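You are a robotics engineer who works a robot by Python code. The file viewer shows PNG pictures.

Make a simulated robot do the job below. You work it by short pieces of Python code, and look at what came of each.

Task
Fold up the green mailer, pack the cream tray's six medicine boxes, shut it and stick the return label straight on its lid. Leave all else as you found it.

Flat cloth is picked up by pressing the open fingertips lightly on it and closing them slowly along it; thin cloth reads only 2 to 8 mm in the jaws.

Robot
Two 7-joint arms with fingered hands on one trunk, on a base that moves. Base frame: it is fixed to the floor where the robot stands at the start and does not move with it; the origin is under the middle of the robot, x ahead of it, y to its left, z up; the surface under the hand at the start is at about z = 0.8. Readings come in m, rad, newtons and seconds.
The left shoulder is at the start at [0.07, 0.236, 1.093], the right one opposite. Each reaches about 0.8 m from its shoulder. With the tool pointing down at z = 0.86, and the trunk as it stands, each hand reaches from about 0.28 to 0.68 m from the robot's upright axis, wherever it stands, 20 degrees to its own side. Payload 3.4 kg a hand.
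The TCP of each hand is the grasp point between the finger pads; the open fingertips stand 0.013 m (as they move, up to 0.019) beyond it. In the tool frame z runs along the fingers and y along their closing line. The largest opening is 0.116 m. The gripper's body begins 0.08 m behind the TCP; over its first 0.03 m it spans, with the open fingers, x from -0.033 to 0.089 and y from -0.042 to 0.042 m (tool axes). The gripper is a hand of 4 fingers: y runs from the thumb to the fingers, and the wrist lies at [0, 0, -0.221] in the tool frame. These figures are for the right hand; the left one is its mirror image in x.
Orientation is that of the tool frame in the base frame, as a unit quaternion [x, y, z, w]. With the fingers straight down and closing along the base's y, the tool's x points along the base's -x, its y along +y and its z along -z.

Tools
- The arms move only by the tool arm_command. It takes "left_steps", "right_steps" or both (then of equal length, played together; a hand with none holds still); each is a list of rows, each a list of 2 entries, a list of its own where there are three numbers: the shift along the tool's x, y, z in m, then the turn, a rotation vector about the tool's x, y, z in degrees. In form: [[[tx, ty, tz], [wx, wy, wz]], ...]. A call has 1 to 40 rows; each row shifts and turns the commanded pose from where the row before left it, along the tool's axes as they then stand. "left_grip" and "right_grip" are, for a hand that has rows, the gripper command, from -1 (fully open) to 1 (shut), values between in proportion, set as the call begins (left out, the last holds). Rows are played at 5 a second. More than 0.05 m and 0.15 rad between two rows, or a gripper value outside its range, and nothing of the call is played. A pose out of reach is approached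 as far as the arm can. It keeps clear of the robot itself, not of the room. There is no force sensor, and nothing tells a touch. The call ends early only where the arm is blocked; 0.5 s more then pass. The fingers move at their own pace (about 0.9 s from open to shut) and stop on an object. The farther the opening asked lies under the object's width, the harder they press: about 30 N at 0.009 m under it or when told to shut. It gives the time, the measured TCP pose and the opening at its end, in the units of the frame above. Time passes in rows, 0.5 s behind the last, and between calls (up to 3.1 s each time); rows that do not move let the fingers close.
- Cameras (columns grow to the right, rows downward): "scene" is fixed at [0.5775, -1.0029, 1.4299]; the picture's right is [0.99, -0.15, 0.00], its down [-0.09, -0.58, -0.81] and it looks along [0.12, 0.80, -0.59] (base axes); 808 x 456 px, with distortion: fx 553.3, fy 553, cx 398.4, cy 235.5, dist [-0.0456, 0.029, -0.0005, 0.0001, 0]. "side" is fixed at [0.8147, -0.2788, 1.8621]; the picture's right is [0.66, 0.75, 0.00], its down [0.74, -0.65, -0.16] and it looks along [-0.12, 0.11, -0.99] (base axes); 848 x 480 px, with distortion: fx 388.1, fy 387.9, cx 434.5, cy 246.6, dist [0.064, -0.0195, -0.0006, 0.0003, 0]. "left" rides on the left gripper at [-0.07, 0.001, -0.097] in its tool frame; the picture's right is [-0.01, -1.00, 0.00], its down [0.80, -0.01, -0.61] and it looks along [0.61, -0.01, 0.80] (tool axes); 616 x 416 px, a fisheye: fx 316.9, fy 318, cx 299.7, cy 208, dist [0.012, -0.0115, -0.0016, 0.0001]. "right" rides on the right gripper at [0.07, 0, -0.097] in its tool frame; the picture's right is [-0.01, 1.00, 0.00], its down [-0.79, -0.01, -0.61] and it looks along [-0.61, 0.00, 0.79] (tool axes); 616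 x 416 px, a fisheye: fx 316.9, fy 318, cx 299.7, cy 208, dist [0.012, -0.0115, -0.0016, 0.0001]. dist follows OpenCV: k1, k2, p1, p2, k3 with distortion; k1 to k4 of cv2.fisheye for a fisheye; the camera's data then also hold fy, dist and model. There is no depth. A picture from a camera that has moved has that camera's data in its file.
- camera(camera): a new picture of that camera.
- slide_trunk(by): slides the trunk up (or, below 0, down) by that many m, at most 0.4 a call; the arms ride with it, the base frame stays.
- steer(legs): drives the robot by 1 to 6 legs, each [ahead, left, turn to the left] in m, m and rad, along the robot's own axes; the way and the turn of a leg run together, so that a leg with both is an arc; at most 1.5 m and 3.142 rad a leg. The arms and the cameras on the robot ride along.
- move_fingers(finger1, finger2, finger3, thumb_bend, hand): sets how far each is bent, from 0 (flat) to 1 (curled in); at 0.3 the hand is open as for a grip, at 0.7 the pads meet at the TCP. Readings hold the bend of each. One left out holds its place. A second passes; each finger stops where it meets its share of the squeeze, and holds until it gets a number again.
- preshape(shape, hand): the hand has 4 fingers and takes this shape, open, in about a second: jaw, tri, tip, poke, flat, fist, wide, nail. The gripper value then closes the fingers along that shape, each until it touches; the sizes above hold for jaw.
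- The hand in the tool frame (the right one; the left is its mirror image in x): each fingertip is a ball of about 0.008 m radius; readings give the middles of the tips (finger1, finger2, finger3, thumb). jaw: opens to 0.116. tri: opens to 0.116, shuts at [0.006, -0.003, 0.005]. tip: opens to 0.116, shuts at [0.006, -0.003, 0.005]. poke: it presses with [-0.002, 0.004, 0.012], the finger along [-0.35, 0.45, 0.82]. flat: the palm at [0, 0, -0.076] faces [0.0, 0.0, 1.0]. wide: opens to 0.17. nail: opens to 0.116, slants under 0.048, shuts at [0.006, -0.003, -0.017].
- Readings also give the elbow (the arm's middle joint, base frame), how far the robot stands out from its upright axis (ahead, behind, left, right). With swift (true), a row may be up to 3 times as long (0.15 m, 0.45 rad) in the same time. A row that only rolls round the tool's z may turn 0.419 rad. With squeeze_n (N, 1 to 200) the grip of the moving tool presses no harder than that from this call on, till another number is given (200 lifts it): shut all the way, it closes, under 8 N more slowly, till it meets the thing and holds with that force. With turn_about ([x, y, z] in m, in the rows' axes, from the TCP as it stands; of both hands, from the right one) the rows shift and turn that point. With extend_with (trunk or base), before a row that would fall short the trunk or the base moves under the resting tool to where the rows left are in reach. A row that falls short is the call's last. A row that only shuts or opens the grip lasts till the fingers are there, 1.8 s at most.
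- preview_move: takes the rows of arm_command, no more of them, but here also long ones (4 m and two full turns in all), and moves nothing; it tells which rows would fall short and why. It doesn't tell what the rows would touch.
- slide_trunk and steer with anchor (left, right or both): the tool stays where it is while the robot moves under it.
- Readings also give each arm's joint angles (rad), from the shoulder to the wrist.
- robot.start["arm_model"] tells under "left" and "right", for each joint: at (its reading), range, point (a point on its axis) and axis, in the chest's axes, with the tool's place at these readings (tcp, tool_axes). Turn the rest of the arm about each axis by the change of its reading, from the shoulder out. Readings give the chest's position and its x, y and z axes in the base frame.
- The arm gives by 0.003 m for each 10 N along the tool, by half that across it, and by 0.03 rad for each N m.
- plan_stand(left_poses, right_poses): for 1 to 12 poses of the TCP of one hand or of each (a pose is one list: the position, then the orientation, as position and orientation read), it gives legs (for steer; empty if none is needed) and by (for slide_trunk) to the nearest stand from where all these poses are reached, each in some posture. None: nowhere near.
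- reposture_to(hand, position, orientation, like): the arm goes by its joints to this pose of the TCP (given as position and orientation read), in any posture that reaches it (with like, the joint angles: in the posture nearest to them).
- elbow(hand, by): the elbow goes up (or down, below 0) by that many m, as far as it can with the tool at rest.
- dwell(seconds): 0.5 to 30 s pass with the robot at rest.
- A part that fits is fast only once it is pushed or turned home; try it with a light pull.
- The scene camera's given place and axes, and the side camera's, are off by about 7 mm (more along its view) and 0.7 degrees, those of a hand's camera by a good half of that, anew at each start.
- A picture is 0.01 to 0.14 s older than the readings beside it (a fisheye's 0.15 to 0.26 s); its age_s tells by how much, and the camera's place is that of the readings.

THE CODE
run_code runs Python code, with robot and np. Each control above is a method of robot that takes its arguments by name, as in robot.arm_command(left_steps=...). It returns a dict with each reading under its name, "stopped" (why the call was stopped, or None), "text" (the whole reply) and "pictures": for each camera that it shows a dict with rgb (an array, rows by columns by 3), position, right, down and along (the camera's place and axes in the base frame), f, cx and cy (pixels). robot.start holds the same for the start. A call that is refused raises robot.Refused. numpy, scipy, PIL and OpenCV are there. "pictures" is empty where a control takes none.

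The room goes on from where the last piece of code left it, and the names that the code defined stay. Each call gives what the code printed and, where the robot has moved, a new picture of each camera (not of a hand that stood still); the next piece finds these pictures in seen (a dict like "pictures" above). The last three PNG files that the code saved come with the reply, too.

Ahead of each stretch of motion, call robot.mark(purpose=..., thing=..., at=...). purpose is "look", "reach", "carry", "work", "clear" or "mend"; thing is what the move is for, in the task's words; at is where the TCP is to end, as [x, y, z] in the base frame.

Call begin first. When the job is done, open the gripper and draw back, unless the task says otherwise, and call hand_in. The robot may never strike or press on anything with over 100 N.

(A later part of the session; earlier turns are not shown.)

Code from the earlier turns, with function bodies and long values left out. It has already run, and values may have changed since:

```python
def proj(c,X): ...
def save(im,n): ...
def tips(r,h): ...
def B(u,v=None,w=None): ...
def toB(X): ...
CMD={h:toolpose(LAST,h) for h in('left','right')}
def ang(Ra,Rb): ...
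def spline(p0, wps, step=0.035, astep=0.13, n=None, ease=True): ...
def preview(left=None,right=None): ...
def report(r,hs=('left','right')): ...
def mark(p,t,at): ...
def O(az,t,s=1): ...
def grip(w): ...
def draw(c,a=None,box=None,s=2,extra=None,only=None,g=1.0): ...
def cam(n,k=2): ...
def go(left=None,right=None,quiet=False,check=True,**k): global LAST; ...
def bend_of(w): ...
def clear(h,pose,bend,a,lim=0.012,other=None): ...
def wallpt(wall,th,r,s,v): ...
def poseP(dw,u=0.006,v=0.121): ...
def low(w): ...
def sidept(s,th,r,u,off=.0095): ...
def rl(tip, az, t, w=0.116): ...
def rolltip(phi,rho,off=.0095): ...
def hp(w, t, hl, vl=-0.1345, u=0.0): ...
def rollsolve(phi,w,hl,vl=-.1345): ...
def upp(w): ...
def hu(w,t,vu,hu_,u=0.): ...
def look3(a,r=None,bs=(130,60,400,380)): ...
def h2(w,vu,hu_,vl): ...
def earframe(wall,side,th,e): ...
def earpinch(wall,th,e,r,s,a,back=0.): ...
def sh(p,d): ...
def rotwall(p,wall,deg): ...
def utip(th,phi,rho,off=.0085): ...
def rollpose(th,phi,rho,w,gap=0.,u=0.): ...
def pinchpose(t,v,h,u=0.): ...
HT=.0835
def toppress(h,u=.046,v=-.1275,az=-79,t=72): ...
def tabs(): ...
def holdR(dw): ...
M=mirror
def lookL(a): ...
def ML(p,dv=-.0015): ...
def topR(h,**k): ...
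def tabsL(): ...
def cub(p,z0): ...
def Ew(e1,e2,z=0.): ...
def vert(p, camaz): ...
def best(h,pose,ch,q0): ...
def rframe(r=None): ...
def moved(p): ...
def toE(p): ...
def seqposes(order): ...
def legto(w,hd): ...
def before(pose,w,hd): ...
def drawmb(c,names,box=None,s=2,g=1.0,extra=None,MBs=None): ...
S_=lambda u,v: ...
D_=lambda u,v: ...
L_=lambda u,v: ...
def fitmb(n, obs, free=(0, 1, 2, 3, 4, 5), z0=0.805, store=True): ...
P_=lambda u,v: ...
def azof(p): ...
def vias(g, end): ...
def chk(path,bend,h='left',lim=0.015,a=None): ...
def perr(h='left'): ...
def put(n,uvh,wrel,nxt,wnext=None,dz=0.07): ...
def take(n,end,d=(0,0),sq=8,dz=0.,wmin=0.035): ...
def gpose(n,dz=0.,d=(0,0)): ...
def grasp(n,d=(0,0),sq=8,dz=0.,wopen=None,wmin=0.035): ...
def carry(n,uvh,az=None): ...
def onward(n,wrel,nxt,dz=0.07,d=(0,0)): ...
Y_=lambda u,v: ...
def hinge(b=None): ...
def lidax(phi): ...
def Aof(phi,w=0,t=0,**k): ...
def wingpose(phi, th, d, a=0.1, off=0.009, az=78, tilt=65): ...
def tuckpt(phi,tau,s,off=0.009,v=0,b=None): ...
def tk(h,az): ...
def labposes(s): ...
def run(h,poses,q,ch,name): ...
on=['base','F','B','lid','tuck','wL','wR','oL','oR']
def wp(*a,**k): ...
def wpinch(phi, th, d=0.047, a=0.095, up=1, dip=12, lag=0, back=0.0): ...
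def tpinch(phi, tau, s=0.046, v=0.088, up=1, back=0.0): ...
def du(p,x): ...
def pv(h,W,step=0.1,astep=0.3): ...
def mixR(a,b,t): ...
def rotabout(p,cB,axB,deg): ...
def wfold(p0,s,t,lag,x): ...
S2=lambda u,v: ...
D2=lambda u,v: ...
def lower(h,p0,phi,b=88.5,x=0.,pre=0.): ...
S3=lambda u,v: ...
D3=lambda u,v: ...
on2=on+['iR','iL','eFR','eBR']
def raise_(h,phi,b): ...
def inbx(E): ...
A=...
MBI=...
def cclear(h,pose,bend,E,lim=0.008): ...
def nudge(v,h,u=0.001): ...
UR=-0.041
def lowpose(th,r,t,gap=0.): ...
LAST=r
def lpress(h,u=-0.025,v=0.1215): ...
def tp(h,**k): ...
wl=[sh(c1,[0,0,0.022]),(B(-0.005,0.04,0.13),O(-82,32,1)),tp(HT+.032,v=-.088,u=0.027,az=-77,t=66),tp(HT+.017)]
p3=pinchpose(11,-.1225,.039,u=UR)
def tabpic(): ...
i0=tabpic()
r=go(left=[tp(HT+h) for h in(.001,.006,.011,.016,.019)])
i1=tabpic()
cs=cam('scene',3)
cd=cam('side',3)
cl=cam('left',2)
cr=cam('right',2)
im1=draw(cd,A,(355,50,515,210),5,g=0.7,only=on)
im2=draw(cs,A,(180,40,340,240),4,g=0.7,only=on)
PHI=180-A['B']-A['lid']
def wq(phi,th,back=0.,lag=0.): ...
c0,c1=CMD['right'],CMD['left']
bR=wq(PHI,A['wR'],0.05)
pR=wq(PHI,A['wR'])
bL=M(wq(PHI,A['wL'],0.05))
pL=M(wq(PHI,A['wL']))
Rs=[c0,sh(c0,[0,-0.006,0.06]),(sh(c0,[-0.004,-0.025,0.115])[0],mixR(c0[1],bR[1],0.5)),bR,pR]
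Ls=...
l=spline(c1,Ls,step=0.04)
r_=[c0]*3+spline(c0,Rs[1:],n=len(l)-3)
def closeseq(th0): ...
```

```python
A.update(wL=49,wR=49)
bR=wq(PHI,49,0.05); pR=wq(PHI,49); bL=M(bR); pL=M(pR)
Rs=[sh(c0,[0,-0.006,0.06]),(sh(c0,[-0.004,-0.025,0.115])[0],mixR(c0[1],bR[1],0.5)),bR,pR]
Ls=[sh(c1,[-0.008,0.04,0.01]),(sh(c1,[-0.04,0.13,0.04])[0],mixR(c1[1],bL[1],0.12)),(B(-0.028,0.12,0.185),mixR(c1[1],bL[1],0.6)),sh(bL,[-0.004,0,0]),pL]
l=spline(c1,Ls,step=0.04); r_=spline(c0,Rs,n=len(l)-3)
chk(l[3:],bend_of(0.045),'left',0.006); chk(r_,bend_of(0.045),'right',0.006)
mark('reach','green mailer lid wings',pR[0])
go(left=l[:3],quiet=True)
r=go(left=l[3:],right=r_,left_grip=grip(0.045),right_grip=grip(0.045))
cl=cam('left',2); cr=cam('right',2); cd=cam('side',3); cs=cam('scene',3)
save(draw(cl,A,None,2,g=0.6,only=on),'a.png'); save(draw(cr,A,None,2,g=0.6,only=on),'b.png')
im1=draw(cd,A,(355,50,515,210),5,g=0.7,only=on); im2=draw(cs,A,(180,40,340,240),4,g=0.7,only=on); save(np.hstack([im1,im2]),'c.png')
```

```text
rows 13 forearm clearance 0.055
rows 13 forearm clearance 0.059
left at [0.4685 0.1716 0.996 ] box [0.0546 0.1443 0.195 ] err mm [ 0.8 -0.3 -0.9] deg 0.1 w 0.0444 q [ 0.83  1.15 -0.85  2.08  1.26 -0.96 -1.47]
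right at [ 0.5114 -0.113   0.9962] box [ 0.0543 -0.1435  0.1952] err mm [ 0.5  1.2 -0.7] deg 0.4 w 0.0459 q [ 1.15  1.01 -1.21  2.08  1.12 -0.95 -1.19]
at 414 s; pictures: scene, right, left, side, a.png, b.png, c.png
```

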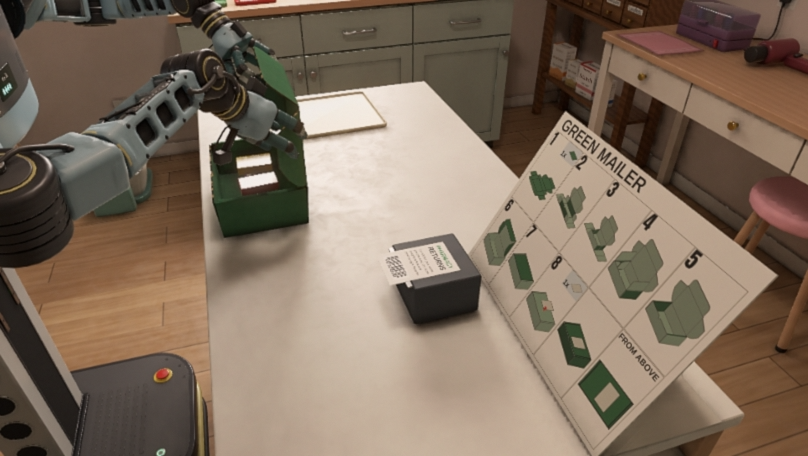

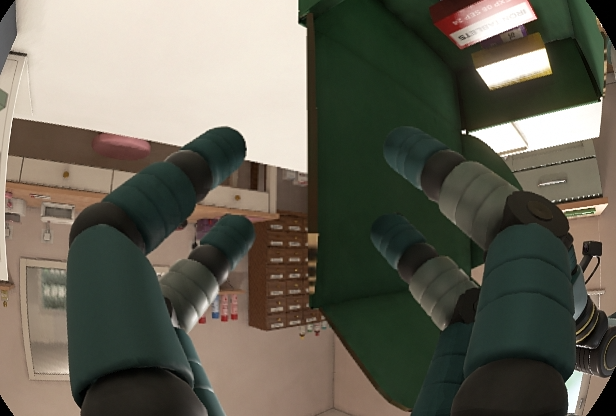

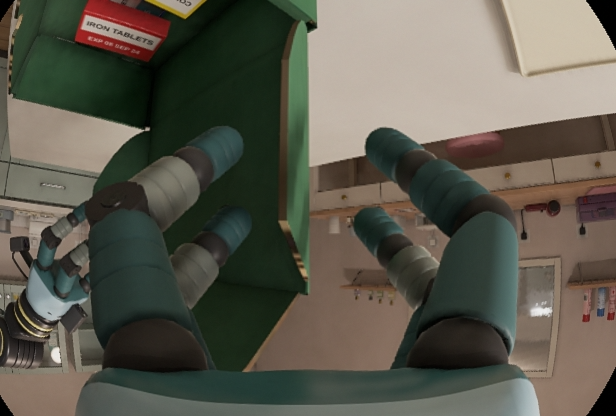

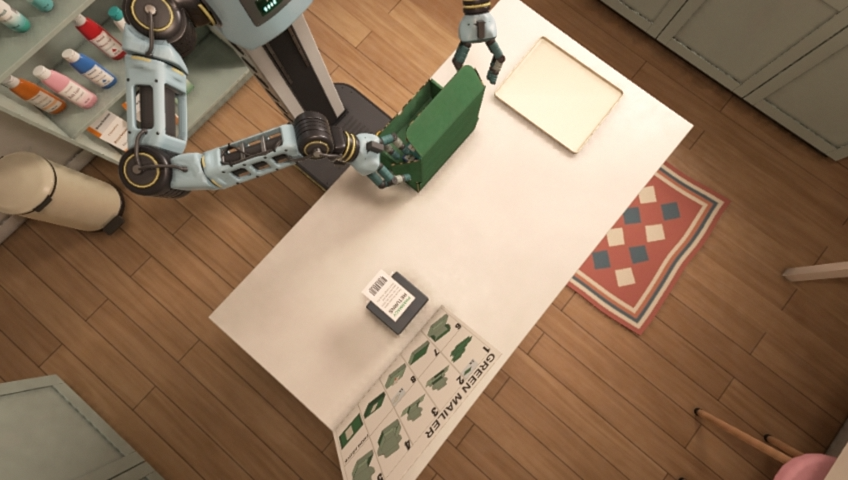

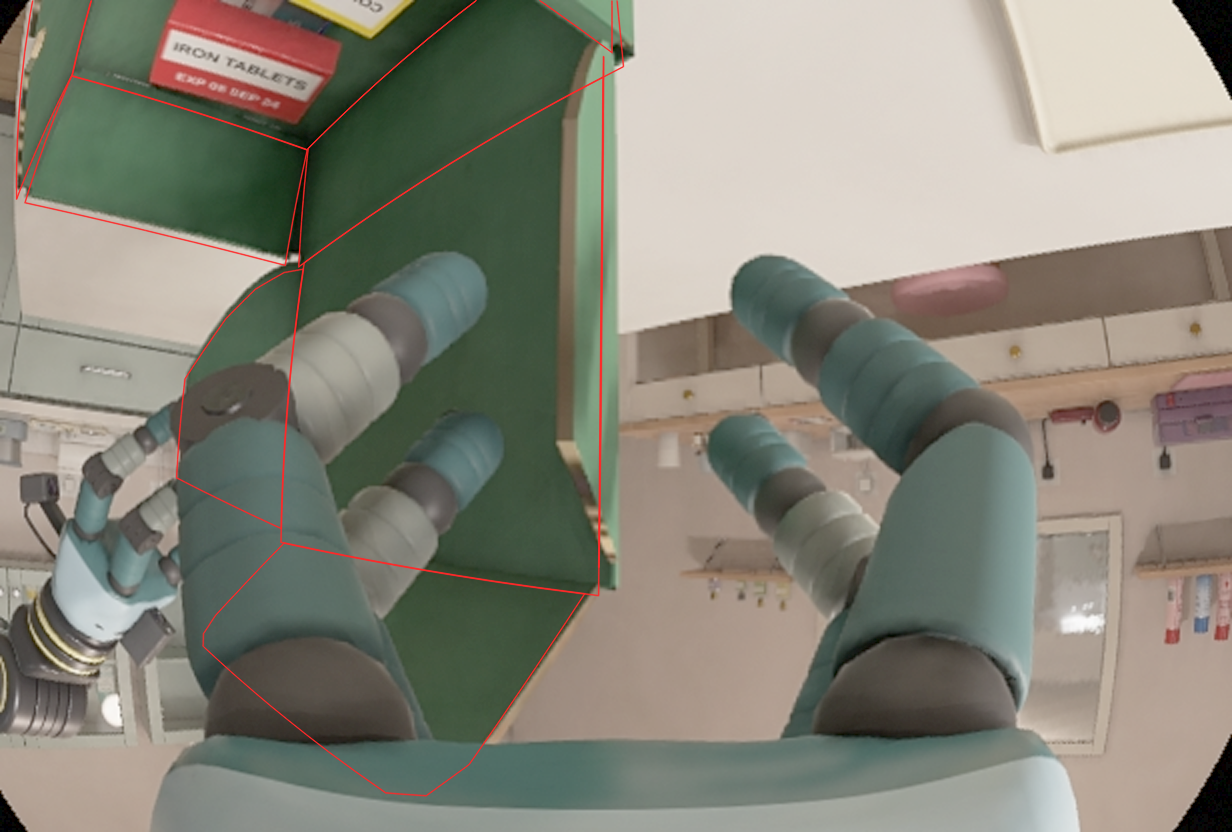

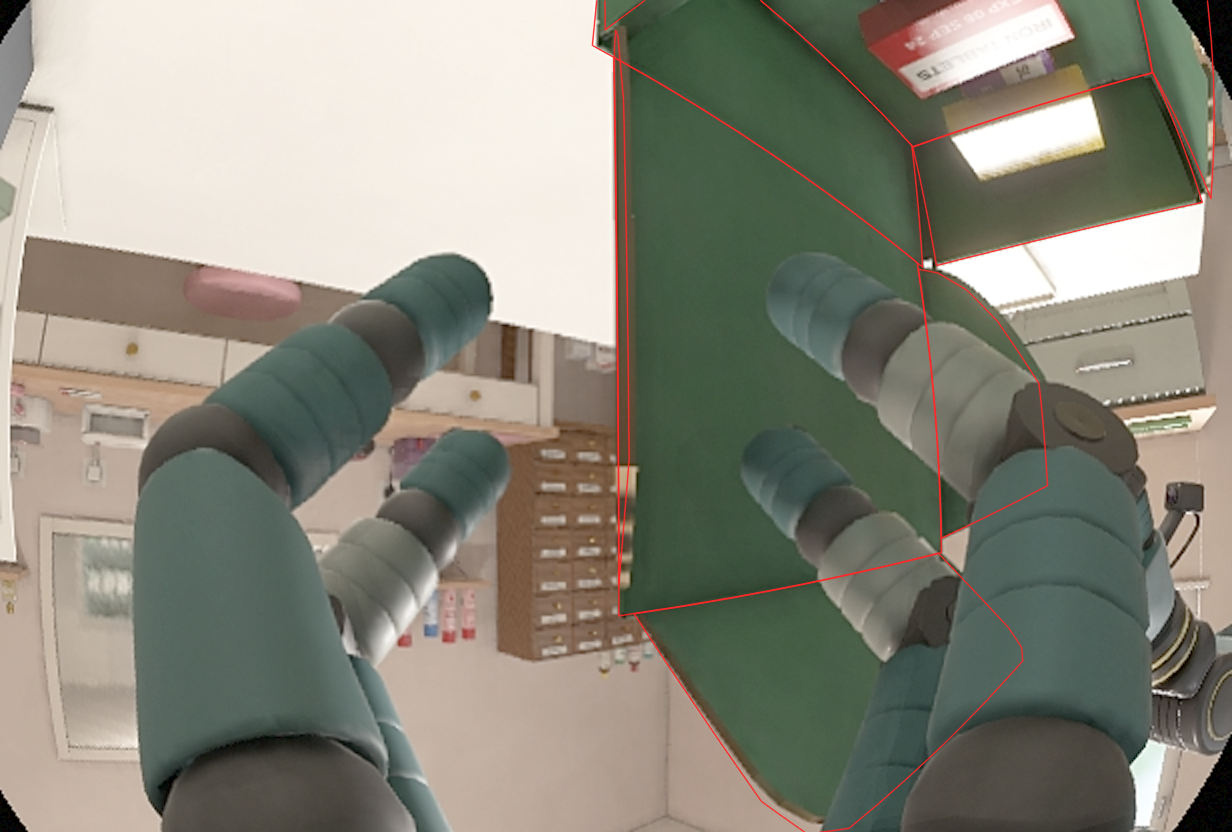

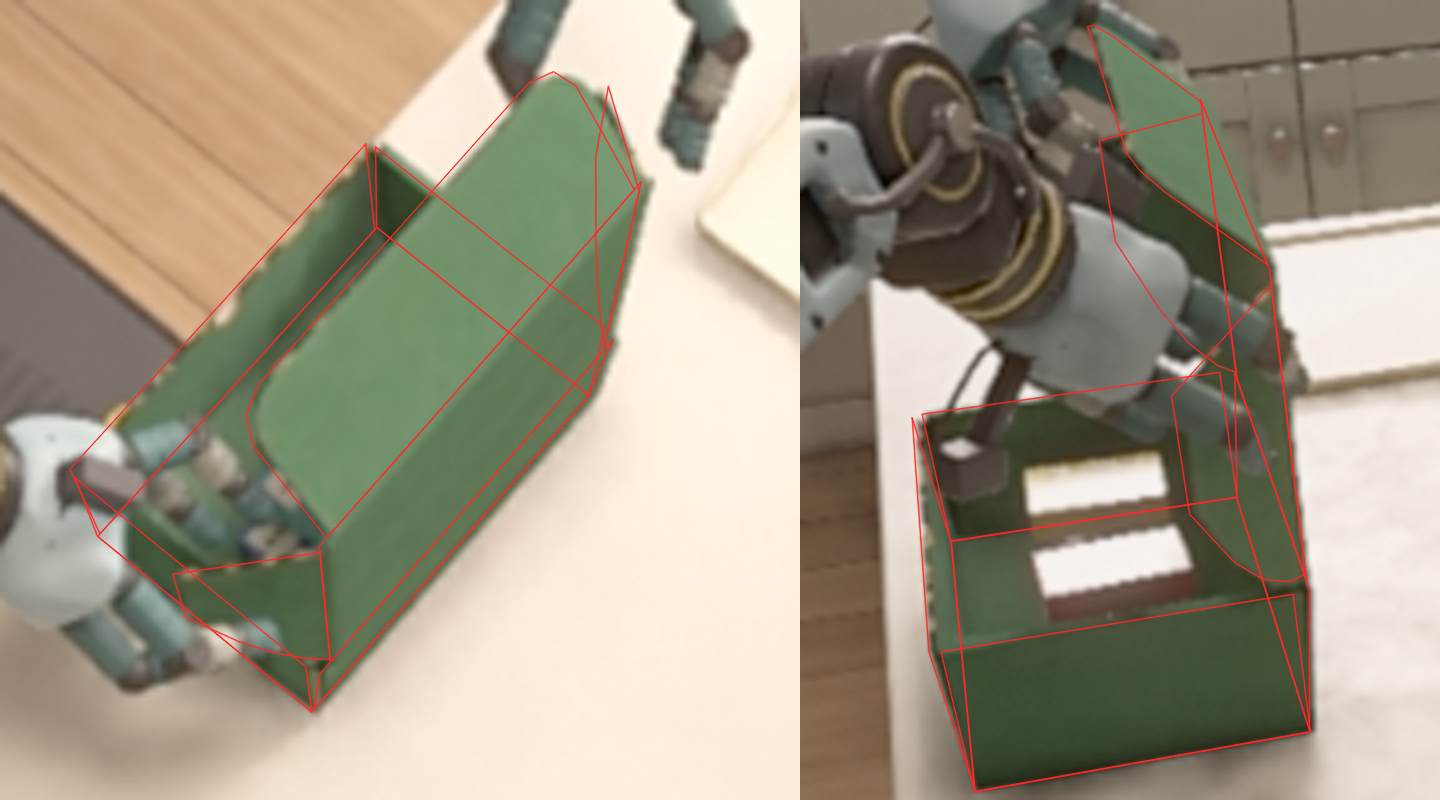

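```python
cs,cd,cl,cr=[cam(n) for n in('scene','side','left','right')]
def crop(c,pts,m=20):
    uv=proj(c,B(np.array(pts))); H,W=c['rgb'].shape[:2]
    return (int(max(0,uv[:,0].min()-m)),int(max(0,uv[:,1].min()-m)),int(min(W,uv[:,0].max()+m)),int(min(H,uv[:,1].max()+m)))
cor=[[u,v,w] for u in(-.12,.16) for v in(-.2,.2) for w in(0,.3)]
print(crop(cs,cor),crop(cd,cor))
save(draw(cs,None,crop(cs,cor),4),'a.png'); save(draw(cd,None,crop(cd,cor),4),'b.png')
save(np.vstack([np.hstack([cl['rgb'],cr['rgb']]),np.hstack([draw(cl,A,None,1),draw(cr,A,None,1)])]),'c.png')
report(LAST)
```

```text
(140, 0, 375, 286) (294, 0, 557, 249)
left at [0.4685 0.1716 0.996 ] box [0.0546 0.1443 0.195 ] err mm [ 0.8 -0.3 -0.9] deg 0.1 w 0.0444 q [ 0.83  1.15 -0.85  2.08  1.26 -0.96 -1.47]
right at [ 0.5114 -0.113   0.9962] box [ 0.0543 -0.1435  0.1952] err mm [ 0.5  1.2 -0.7] deg 0.4 w 0.0459 q [ 1.15  1.01 -1.21  2.08  1.12 -0.95 -1.19]
at 414 s; pictures: a.png, b.png, c.png
```

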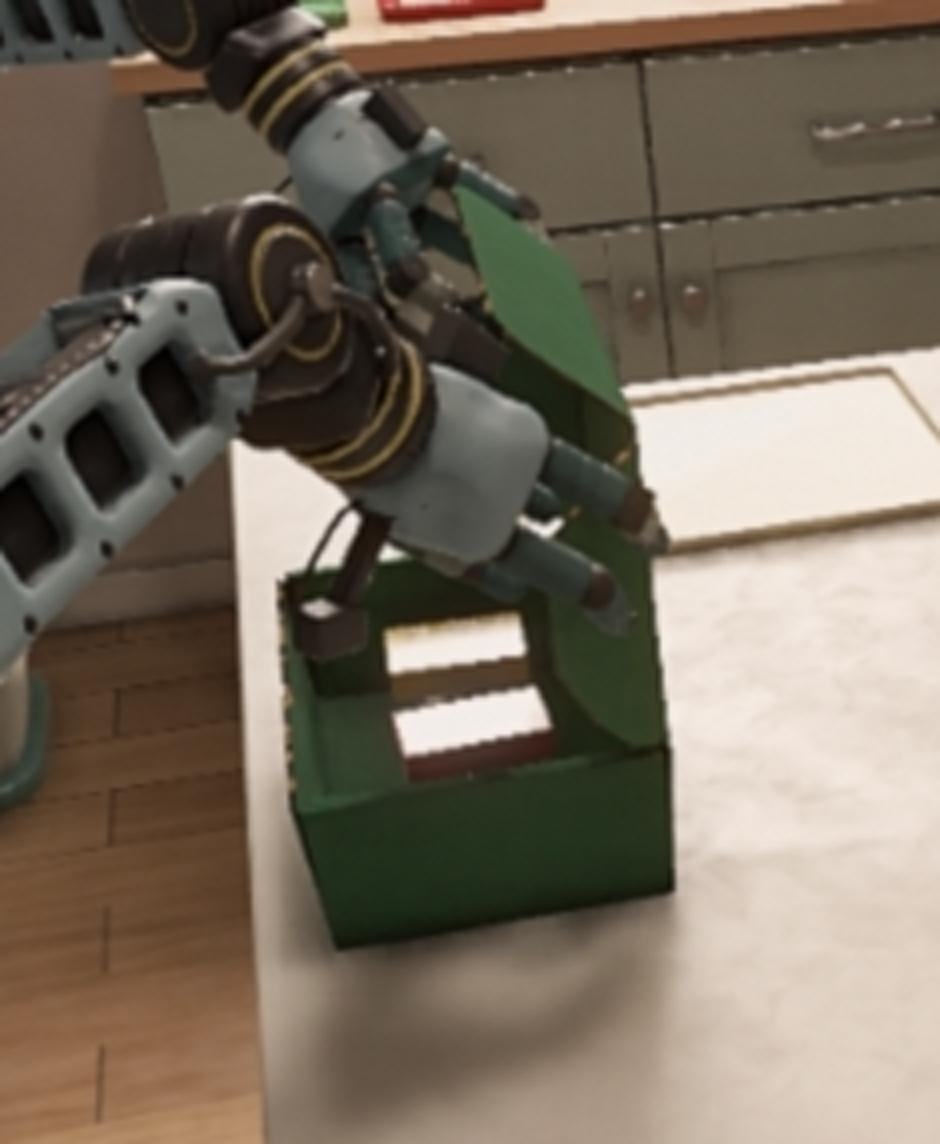

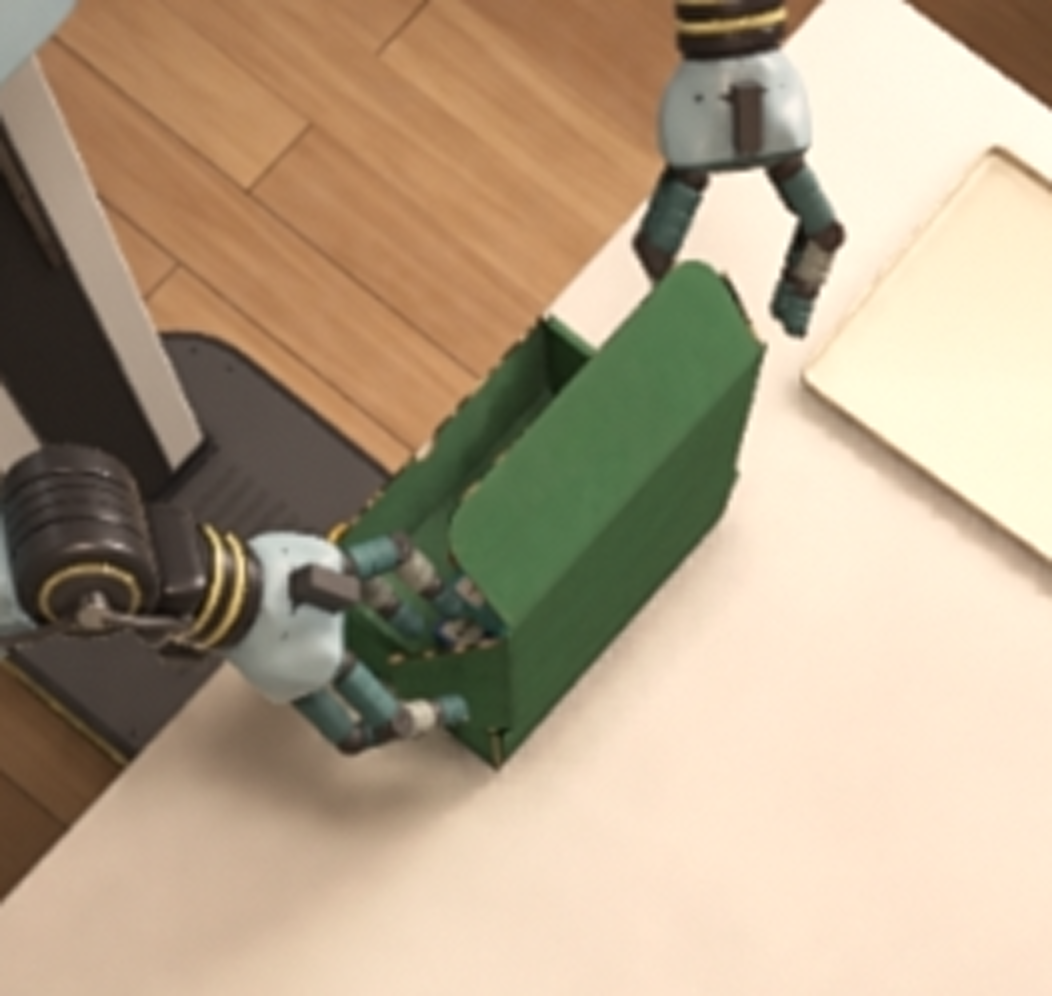

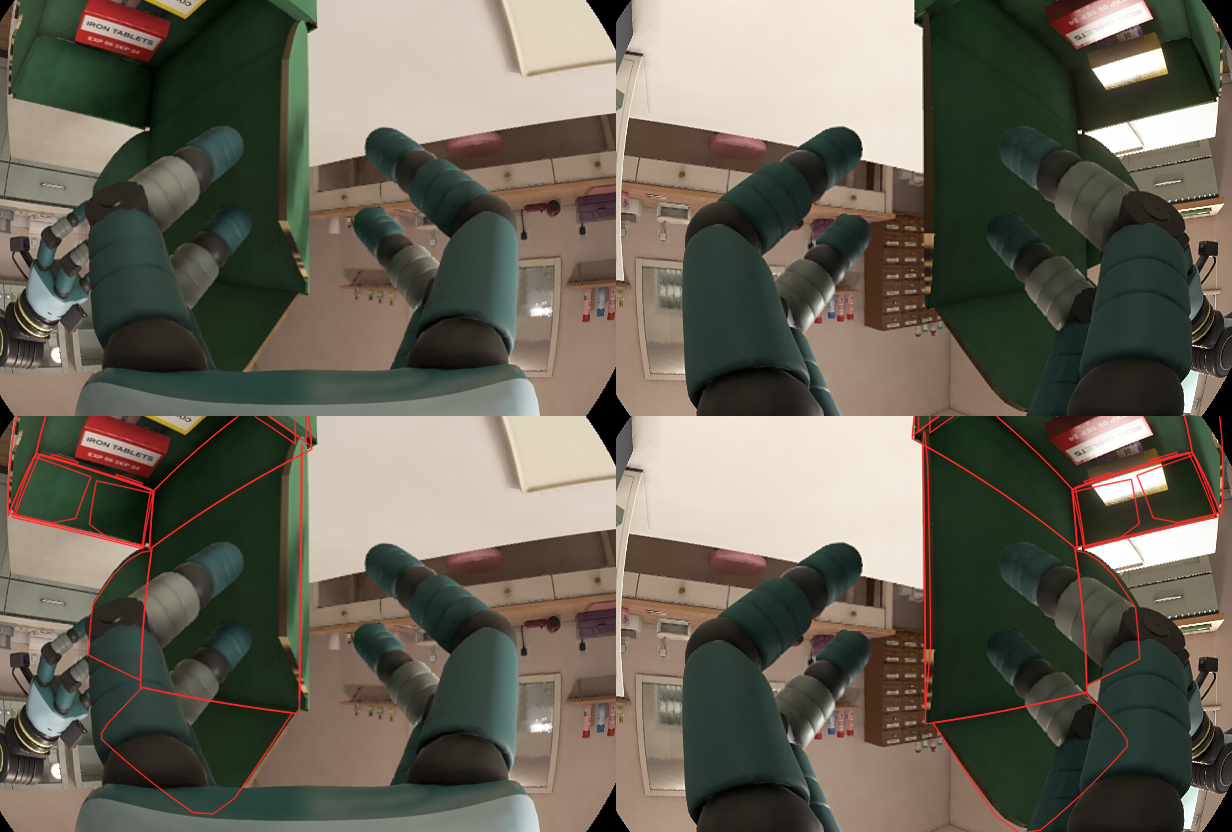

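```python
print(np.round(toB(wq(PHI,49)[0]),4),np.round(toB(CMD['right'][0]),4),np.round(toB(CMD['left'][0]),4))
mark('reach','the lid wings of the green mailer',CMD['right'][0])
r=go(left=[CMD['left']],right=[CMD['right']],left_grip=1,right_grip=1,squeeze_n=16)
print(r['left_width'],r['right_width'])
cl,cr=cam('left'),cam('right')
save(np.vstack([np.hstack([cl['rgb'],cr['rgb']]),np.hstack([draw(cl,A,None,1),draw(cr,A,None,1)])]),'c.png')
```

```text
[ 0.0538 -0.1447  0.1959] [ 0.0538 -0.1447  0.1959] [0.0538 0.1447 0.1959]
left at [0.4689 0.1725 0.9965] box [0.0551 0.1452 0.1955] err mm [ 1.3  0.5 -0.4] deg 0.3 w 0.0001 q [ 0.83  1.14 -0.85  2.08  1.26 -0.96 -1.47]
right at [ 0.512  -0.1125  0.9956] box [ 0.055  -0.1431  0.1946] err mm [ 1.2  1.6 -1.3] deg 0.5 w 0.0072 q [ 1.15  1.01 -1.21  2.08  1.12 -0.95 -1.2 ]
0.0001 0.0072
at 417 s; pictures: scene, right, left, side, c.png
```

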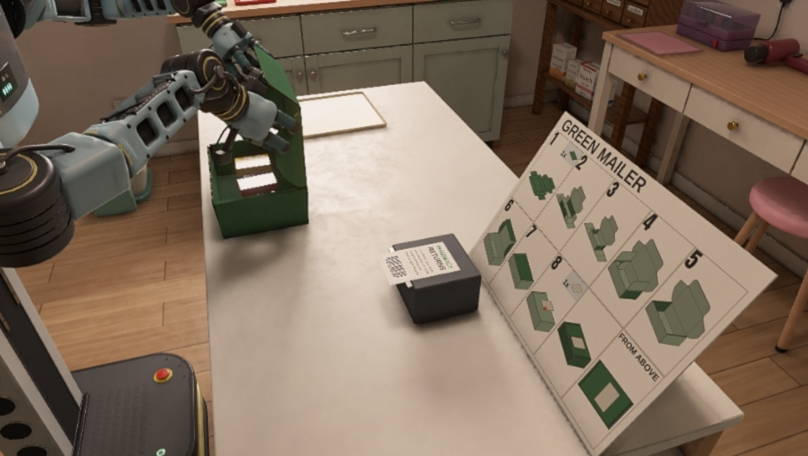

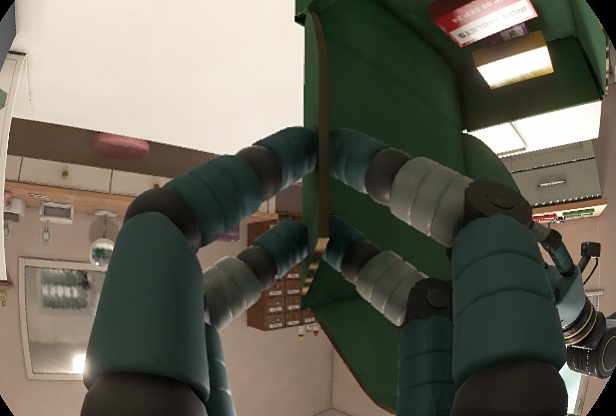

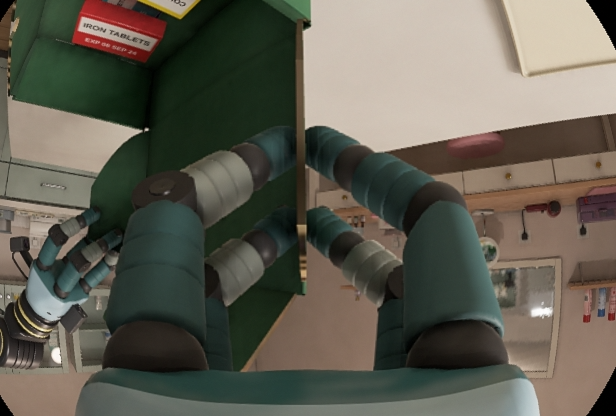

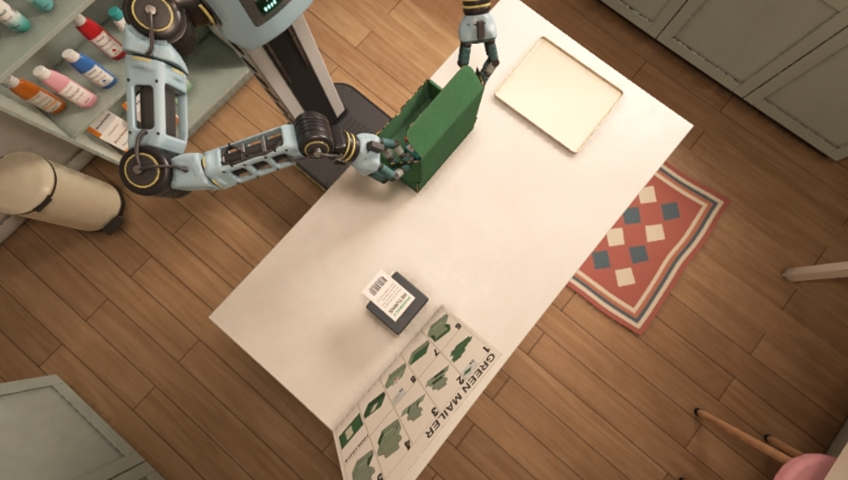

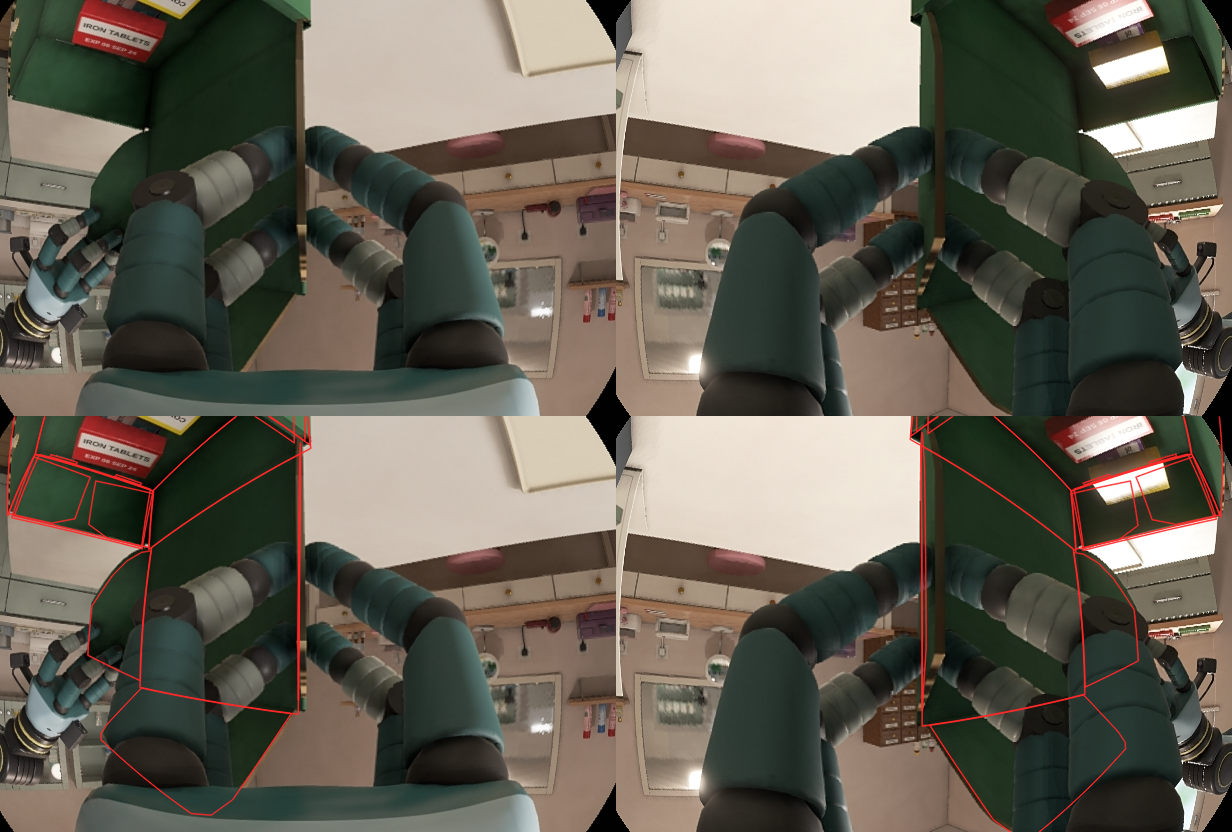

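```python
print(LAST['text'][:2500])
for h in('left','right'): print(h,np.round(LAST[h+'_fingertips'],4))
r2=robot.camera(camera='right'); print(r2.keys()); print(r2['text'][:300])
```

```text
t: 416.5
left_position: [0.4689, 0.1725, 0.9965]
left_orientation: [0.89, -0.261, 0.359, 0.105]
left_width: 0.0001
left_shape: jaw
left_bend: [0.7, 0.71, 0.71, 0.72]
left_fingertips: [[-0.0187, 0.0083, 0.0034], [0.0192, 0.0078, 0.0035], [0.0192, -0.0066, 0.0033], [-0.0185, -0.0047, 0.0037]]
left_joint angles: [0.831, 1.145, -0.848, 2.075, 1.262, -0.963, -1.47]
left_elbow: [0.0812, 0.4129, 1.1146]
right_position: [0.512, -0.1125, 0.9956]
right_orientation: [-0.392, 0.841, 0.158, 0.337]
right_width: 0.0072
right_shape: jaw
right_bend: [0.71, 0.71, 0.71, 0.75]
right_fingertips: [[0.0183, 0.0073, 0.0014], [-0.0188, 0.0057, 0.0041], [-0.0197, -0.008, 0.0014], [0.0183, -0.0068, 0.0024]]
right_joint angles: [1.148, 1.011, -1.211, 2.084, 1.119, -0.949, -1.197]
right_elbow: [0.2658, -0.5002, 1.1303]
left joints allow a turn about the tool's z of: [1.571, -5.236]
right joints allow a turn about the tool's z of: [5.061, -1.92]
trunk travel left (down, up): [-0.695, 0.245]
robot x, y, heading: [-0.0272, -0.0845, 0.157]
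stands out: [0.562, 0.263, 0.551, 0.523]
chest position: [-0.0223, -0.0828, 1.1913]
chest axes: [[0.9884, 0.1517, -0.0027], [-0.1517, 0.9884, -0.0002], [0.0026, 0.0006, 1.0]]
left [[-0.0187  0.0083  0.0034]
 [ 0.0192  0.0078  0.0035]
 [ 0.0192 -0.0066  0.0033]
 [-0.0185 -0.0047  0.0037]]
right [[ 0.0183  0.0073  0.0014]
 [-0.0188  0.0057  0.0041]
 [-0.0197 -0.008   0.0014]
 [ 0.0183 -0.0068  0.0024]]
dict_keys(['stopped', 'text', 'taken', 'pictures'])
taken
at 417 s; pictures: none, as the robot has not moved
```

```python
def wq2(phi,th,lag,b,dz=0.,dU=0.,dV=0.,back=0.):
    b0=A['B']; A['B']=b
    try: p=wq(phi,th,back=back,lag=lag)
    finally: A['B']=b0
    return sh(p,[dU,dV,dz]), sh(M(p),[dU,dV,dz])
n=9; R_=[];L__=[]
for f in np.linspace(0,1,n+1)[1:]:
    e=f if f<1 else 1
    pr,pl=wq2(90,49+51*f,8*f,84+1.5*f,dz=-0.0005*f)
    R_.append(pr);L__.append(pl)
print([round(np.degrees(ang(a[1],b[1])),1) for a,b in zip([CMD['right']]+R_,R_)])
print(clear('right',R_[-1],[.7]*4,Aof(90,100,46),other=('left',L__[-1],[.7]*4)))
mark('work','the lid wings of the green mailer',R_[-1][0])
r=go(left=L__,right=R_)
A.update(wL=100,wR=100)
cs,cd,cl,cr=[cam(n) for n in('scene','side','left','right')]
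a=Aof(90,100,46,B=85.5)
save(np.hstack([draw(cs,None,(170,30,350,260),4),draw(cs,a,(170,30,350,260),4)]),'a.png'); save(np.hstack([draw(cd,None,(350,30,510,210),4),draw(cd,a,(350,30,510,210),4)]),'b.png')
save(np.vstack([np.hstack([cl['rgb'],cr['rgb']]),np.hstack([draw(cl,a,None,1),draw(cr,a,None,1)])]),'c.png')
```

```text
[np.float64(4.8), np.float64(4.8), np.float64(4.8), np.float64(4.8), np.float64(4.8), np.float64(4.8), np.float64(4.8), np.float64(4.8), np.float64(4.8)]
wR~f1.tip -3; wR~f3.tip -2
left at [0.4615 0.1329 0.9972] box [0.0419 0.1071 0.1962] err mm [1.  0.9 0.6] deg 0.5 w 0.0001 q [ 0.91  0.75 -1.01  2.23  0.49 -1.65 -0.4 ]
right at [ 0.4935 -0.0775  0.9955] box [ 0.042  -0.1057  0.1945] err mm [ 1.   0.6 -1.1] deg 0.5 w 0.0072 q [ 1.18  0.57 -1.3   2.11  0.55 -1.68 -0.18]
at 419 s; pictures: scene, right, left, side, a.png, b.png, c.png
```

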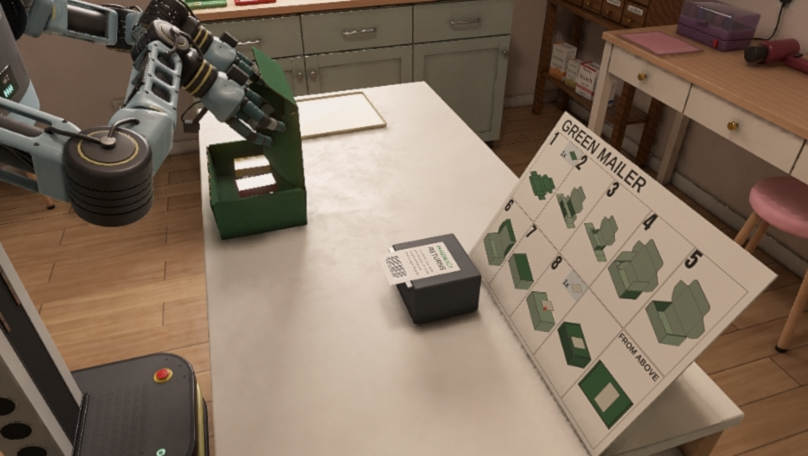

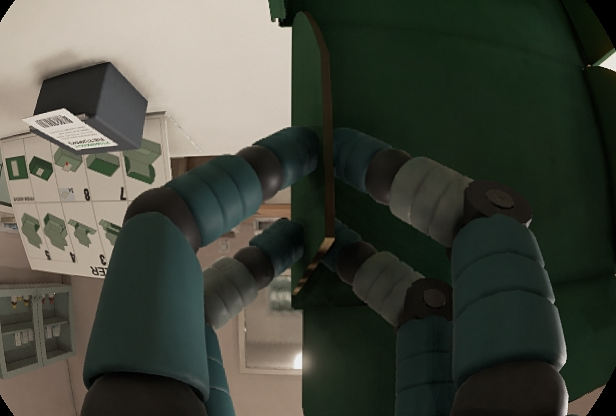

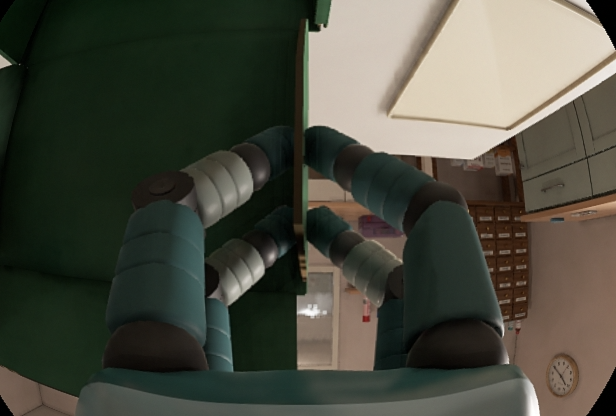

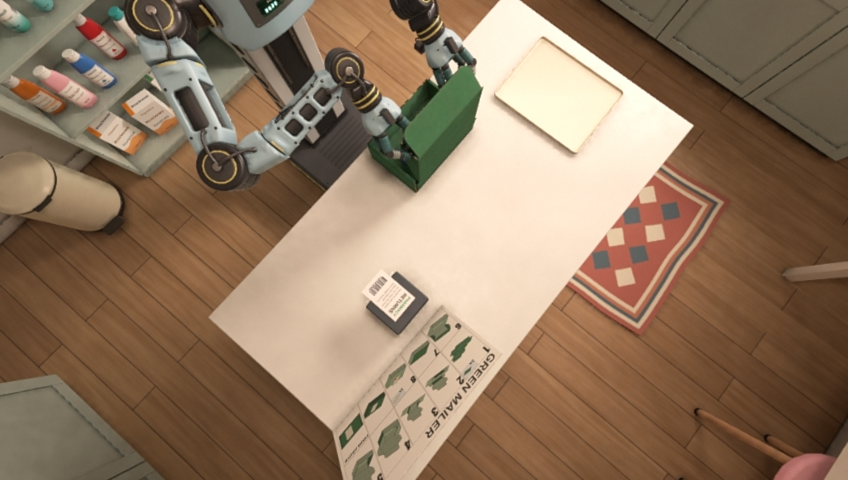

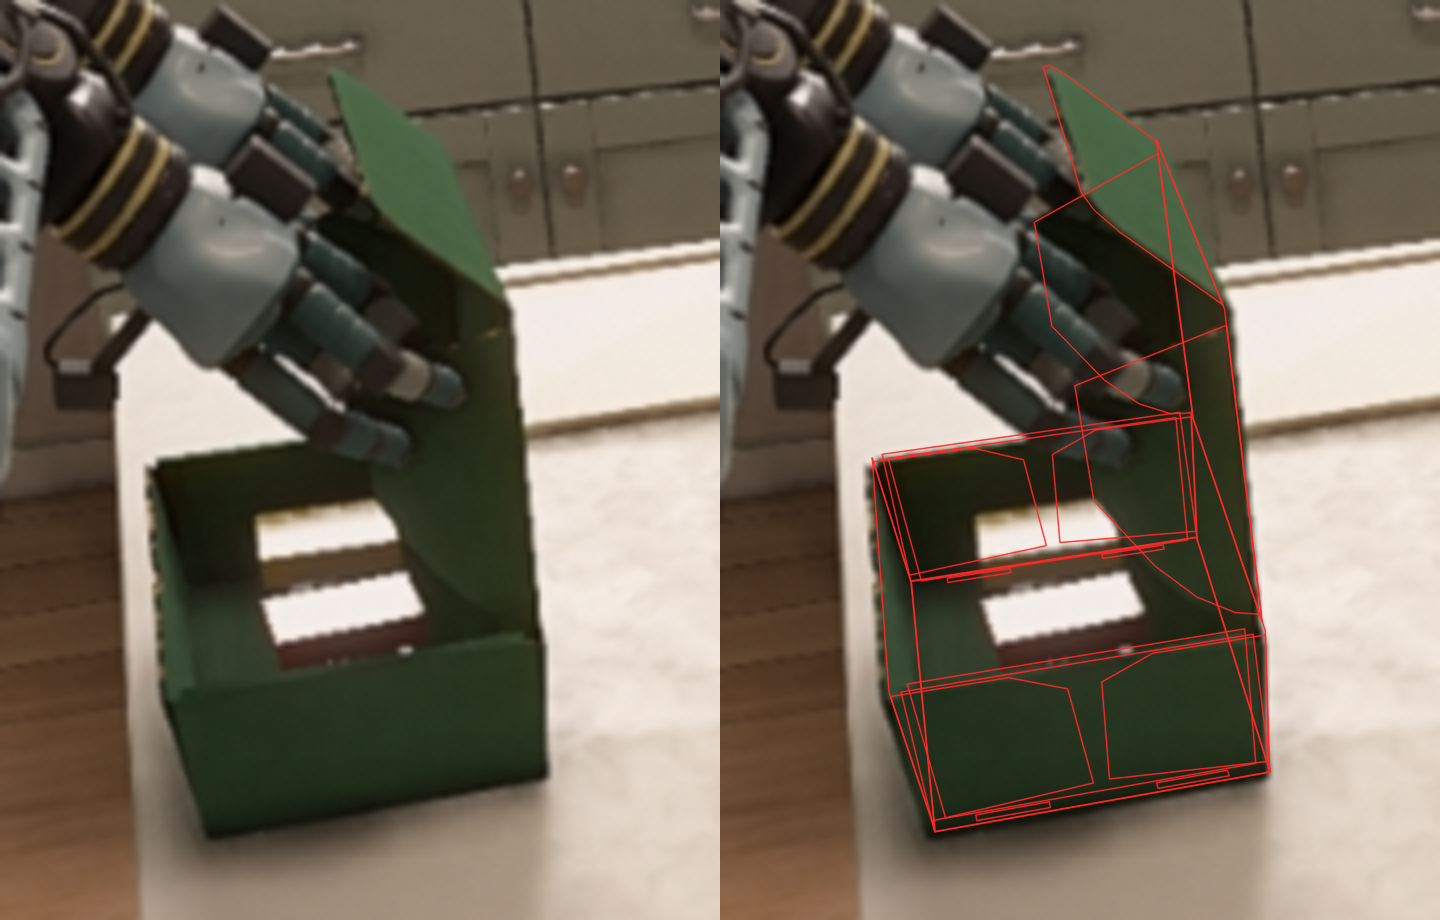

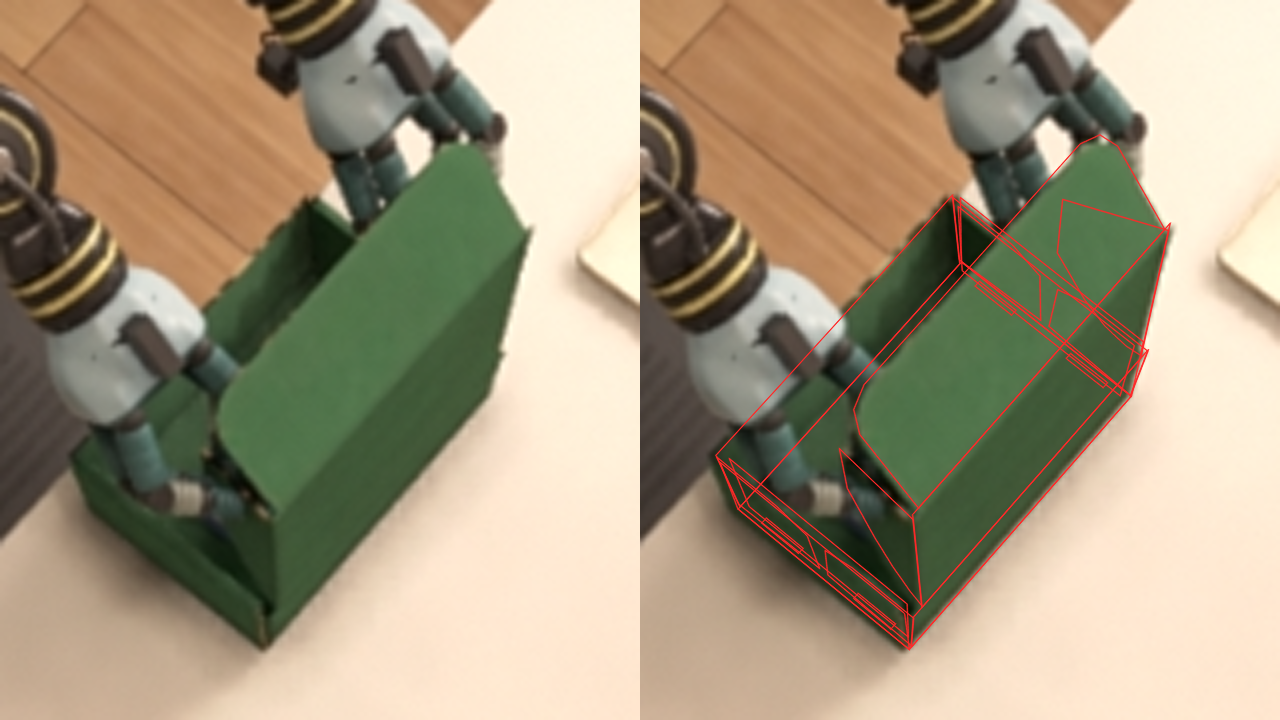

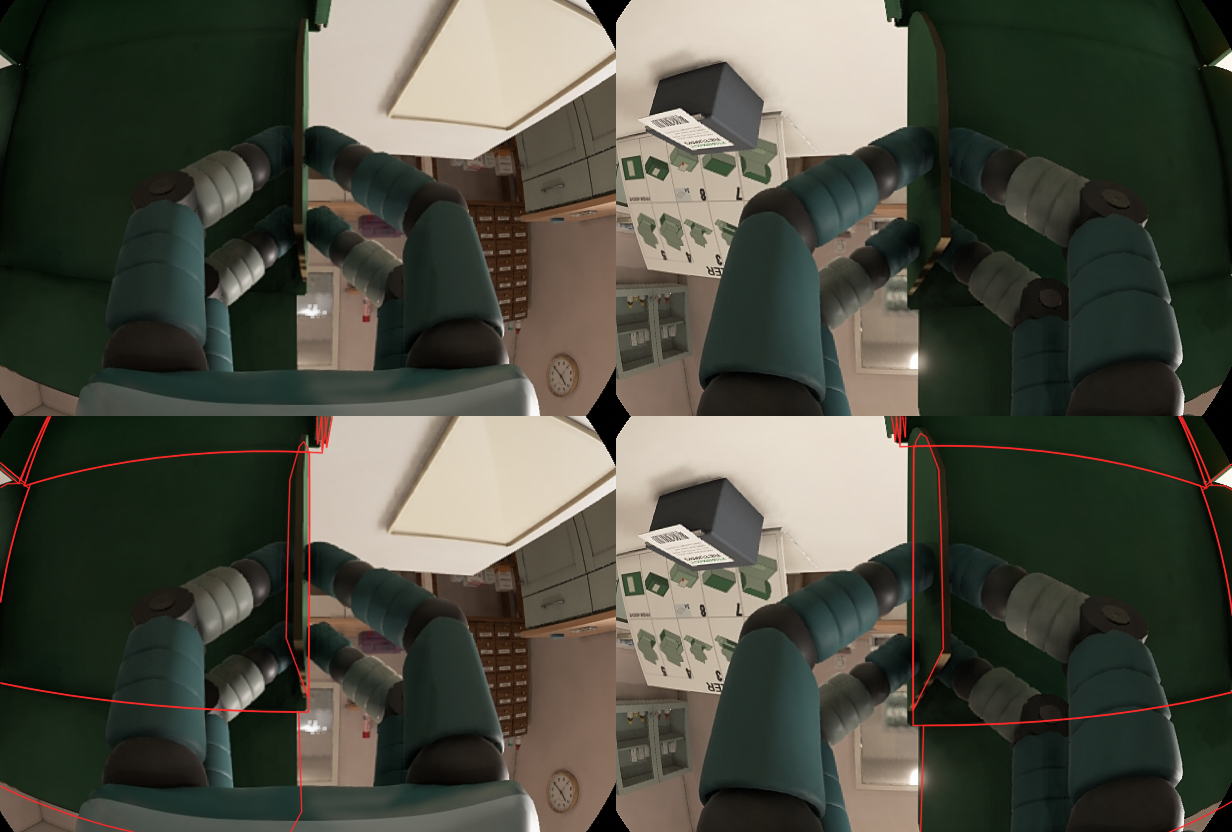

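```python
R_=[];L__=[]
n=4
for f in np.linspace(0,1,n+1)[1:]:
    phi=90-19*f
    pr,_=wq2(phi,100,8,85.5+1.3*f,dz=-0.0005-0.0008*min(1,2*f)); _,pl=wq2(phi,100+3*f,8,85.5+1.3*f,dz=-0.0005-0.0012*min(1,2*f))
    R_.append(pr);L__.append(pl)
mark('work','the lid of the green mailer',R_[-1][0])
r=go(left=L__,right=R_)
def shots(a,sb=(170,30,350,260),db=(350,30,510,210)):
    global cs,cd,cl,cr
    cs,cd,cl,cr=[cam(n) for n in('scene','side','left','right')]
    save(np.hstack([draw(cs,None,sb,4,g=.8),draw(cs,a,sb,4,g=.8)]),'a.png'); save(np.hstack([draw(cd,None,db,4,g=.8),draw(cd,a,db,4,g=.8)]),'b.png')
    save(np.vstack([np.hstack([draw(cl,None,None,1,g=.7),draw(cr,None,None,1,g=.7)]),np.hstack([draw(cl,a,None,1,g=.7),draw(cr,a,None,1,g=.7)])]),'c.png')
shots(Aof(71,100,46,B=86.8))
```

```text
left at [0.4252 0.1266 0.976 ] box [0.005  0.1064 0.175 ] err mm [0.4 2.5 1.6] deg 0.6 w 0.0 q [ 0.72  0.83 -1.24  2.41 -0.14 -1.59 -0.15]
right at [ 0.457  -0.0831  0.9761] box [ 0.005  -0.1057  0.1751] err mm [0.8 0.5 1.4] deg 0.6 w 0.0074 q [ 1.08  0.62 -1.57  2.29 -0.02 -1.7   0.03]
at 420 s; pictures: scene, right, left, side, a.png, b.png, c.png
```

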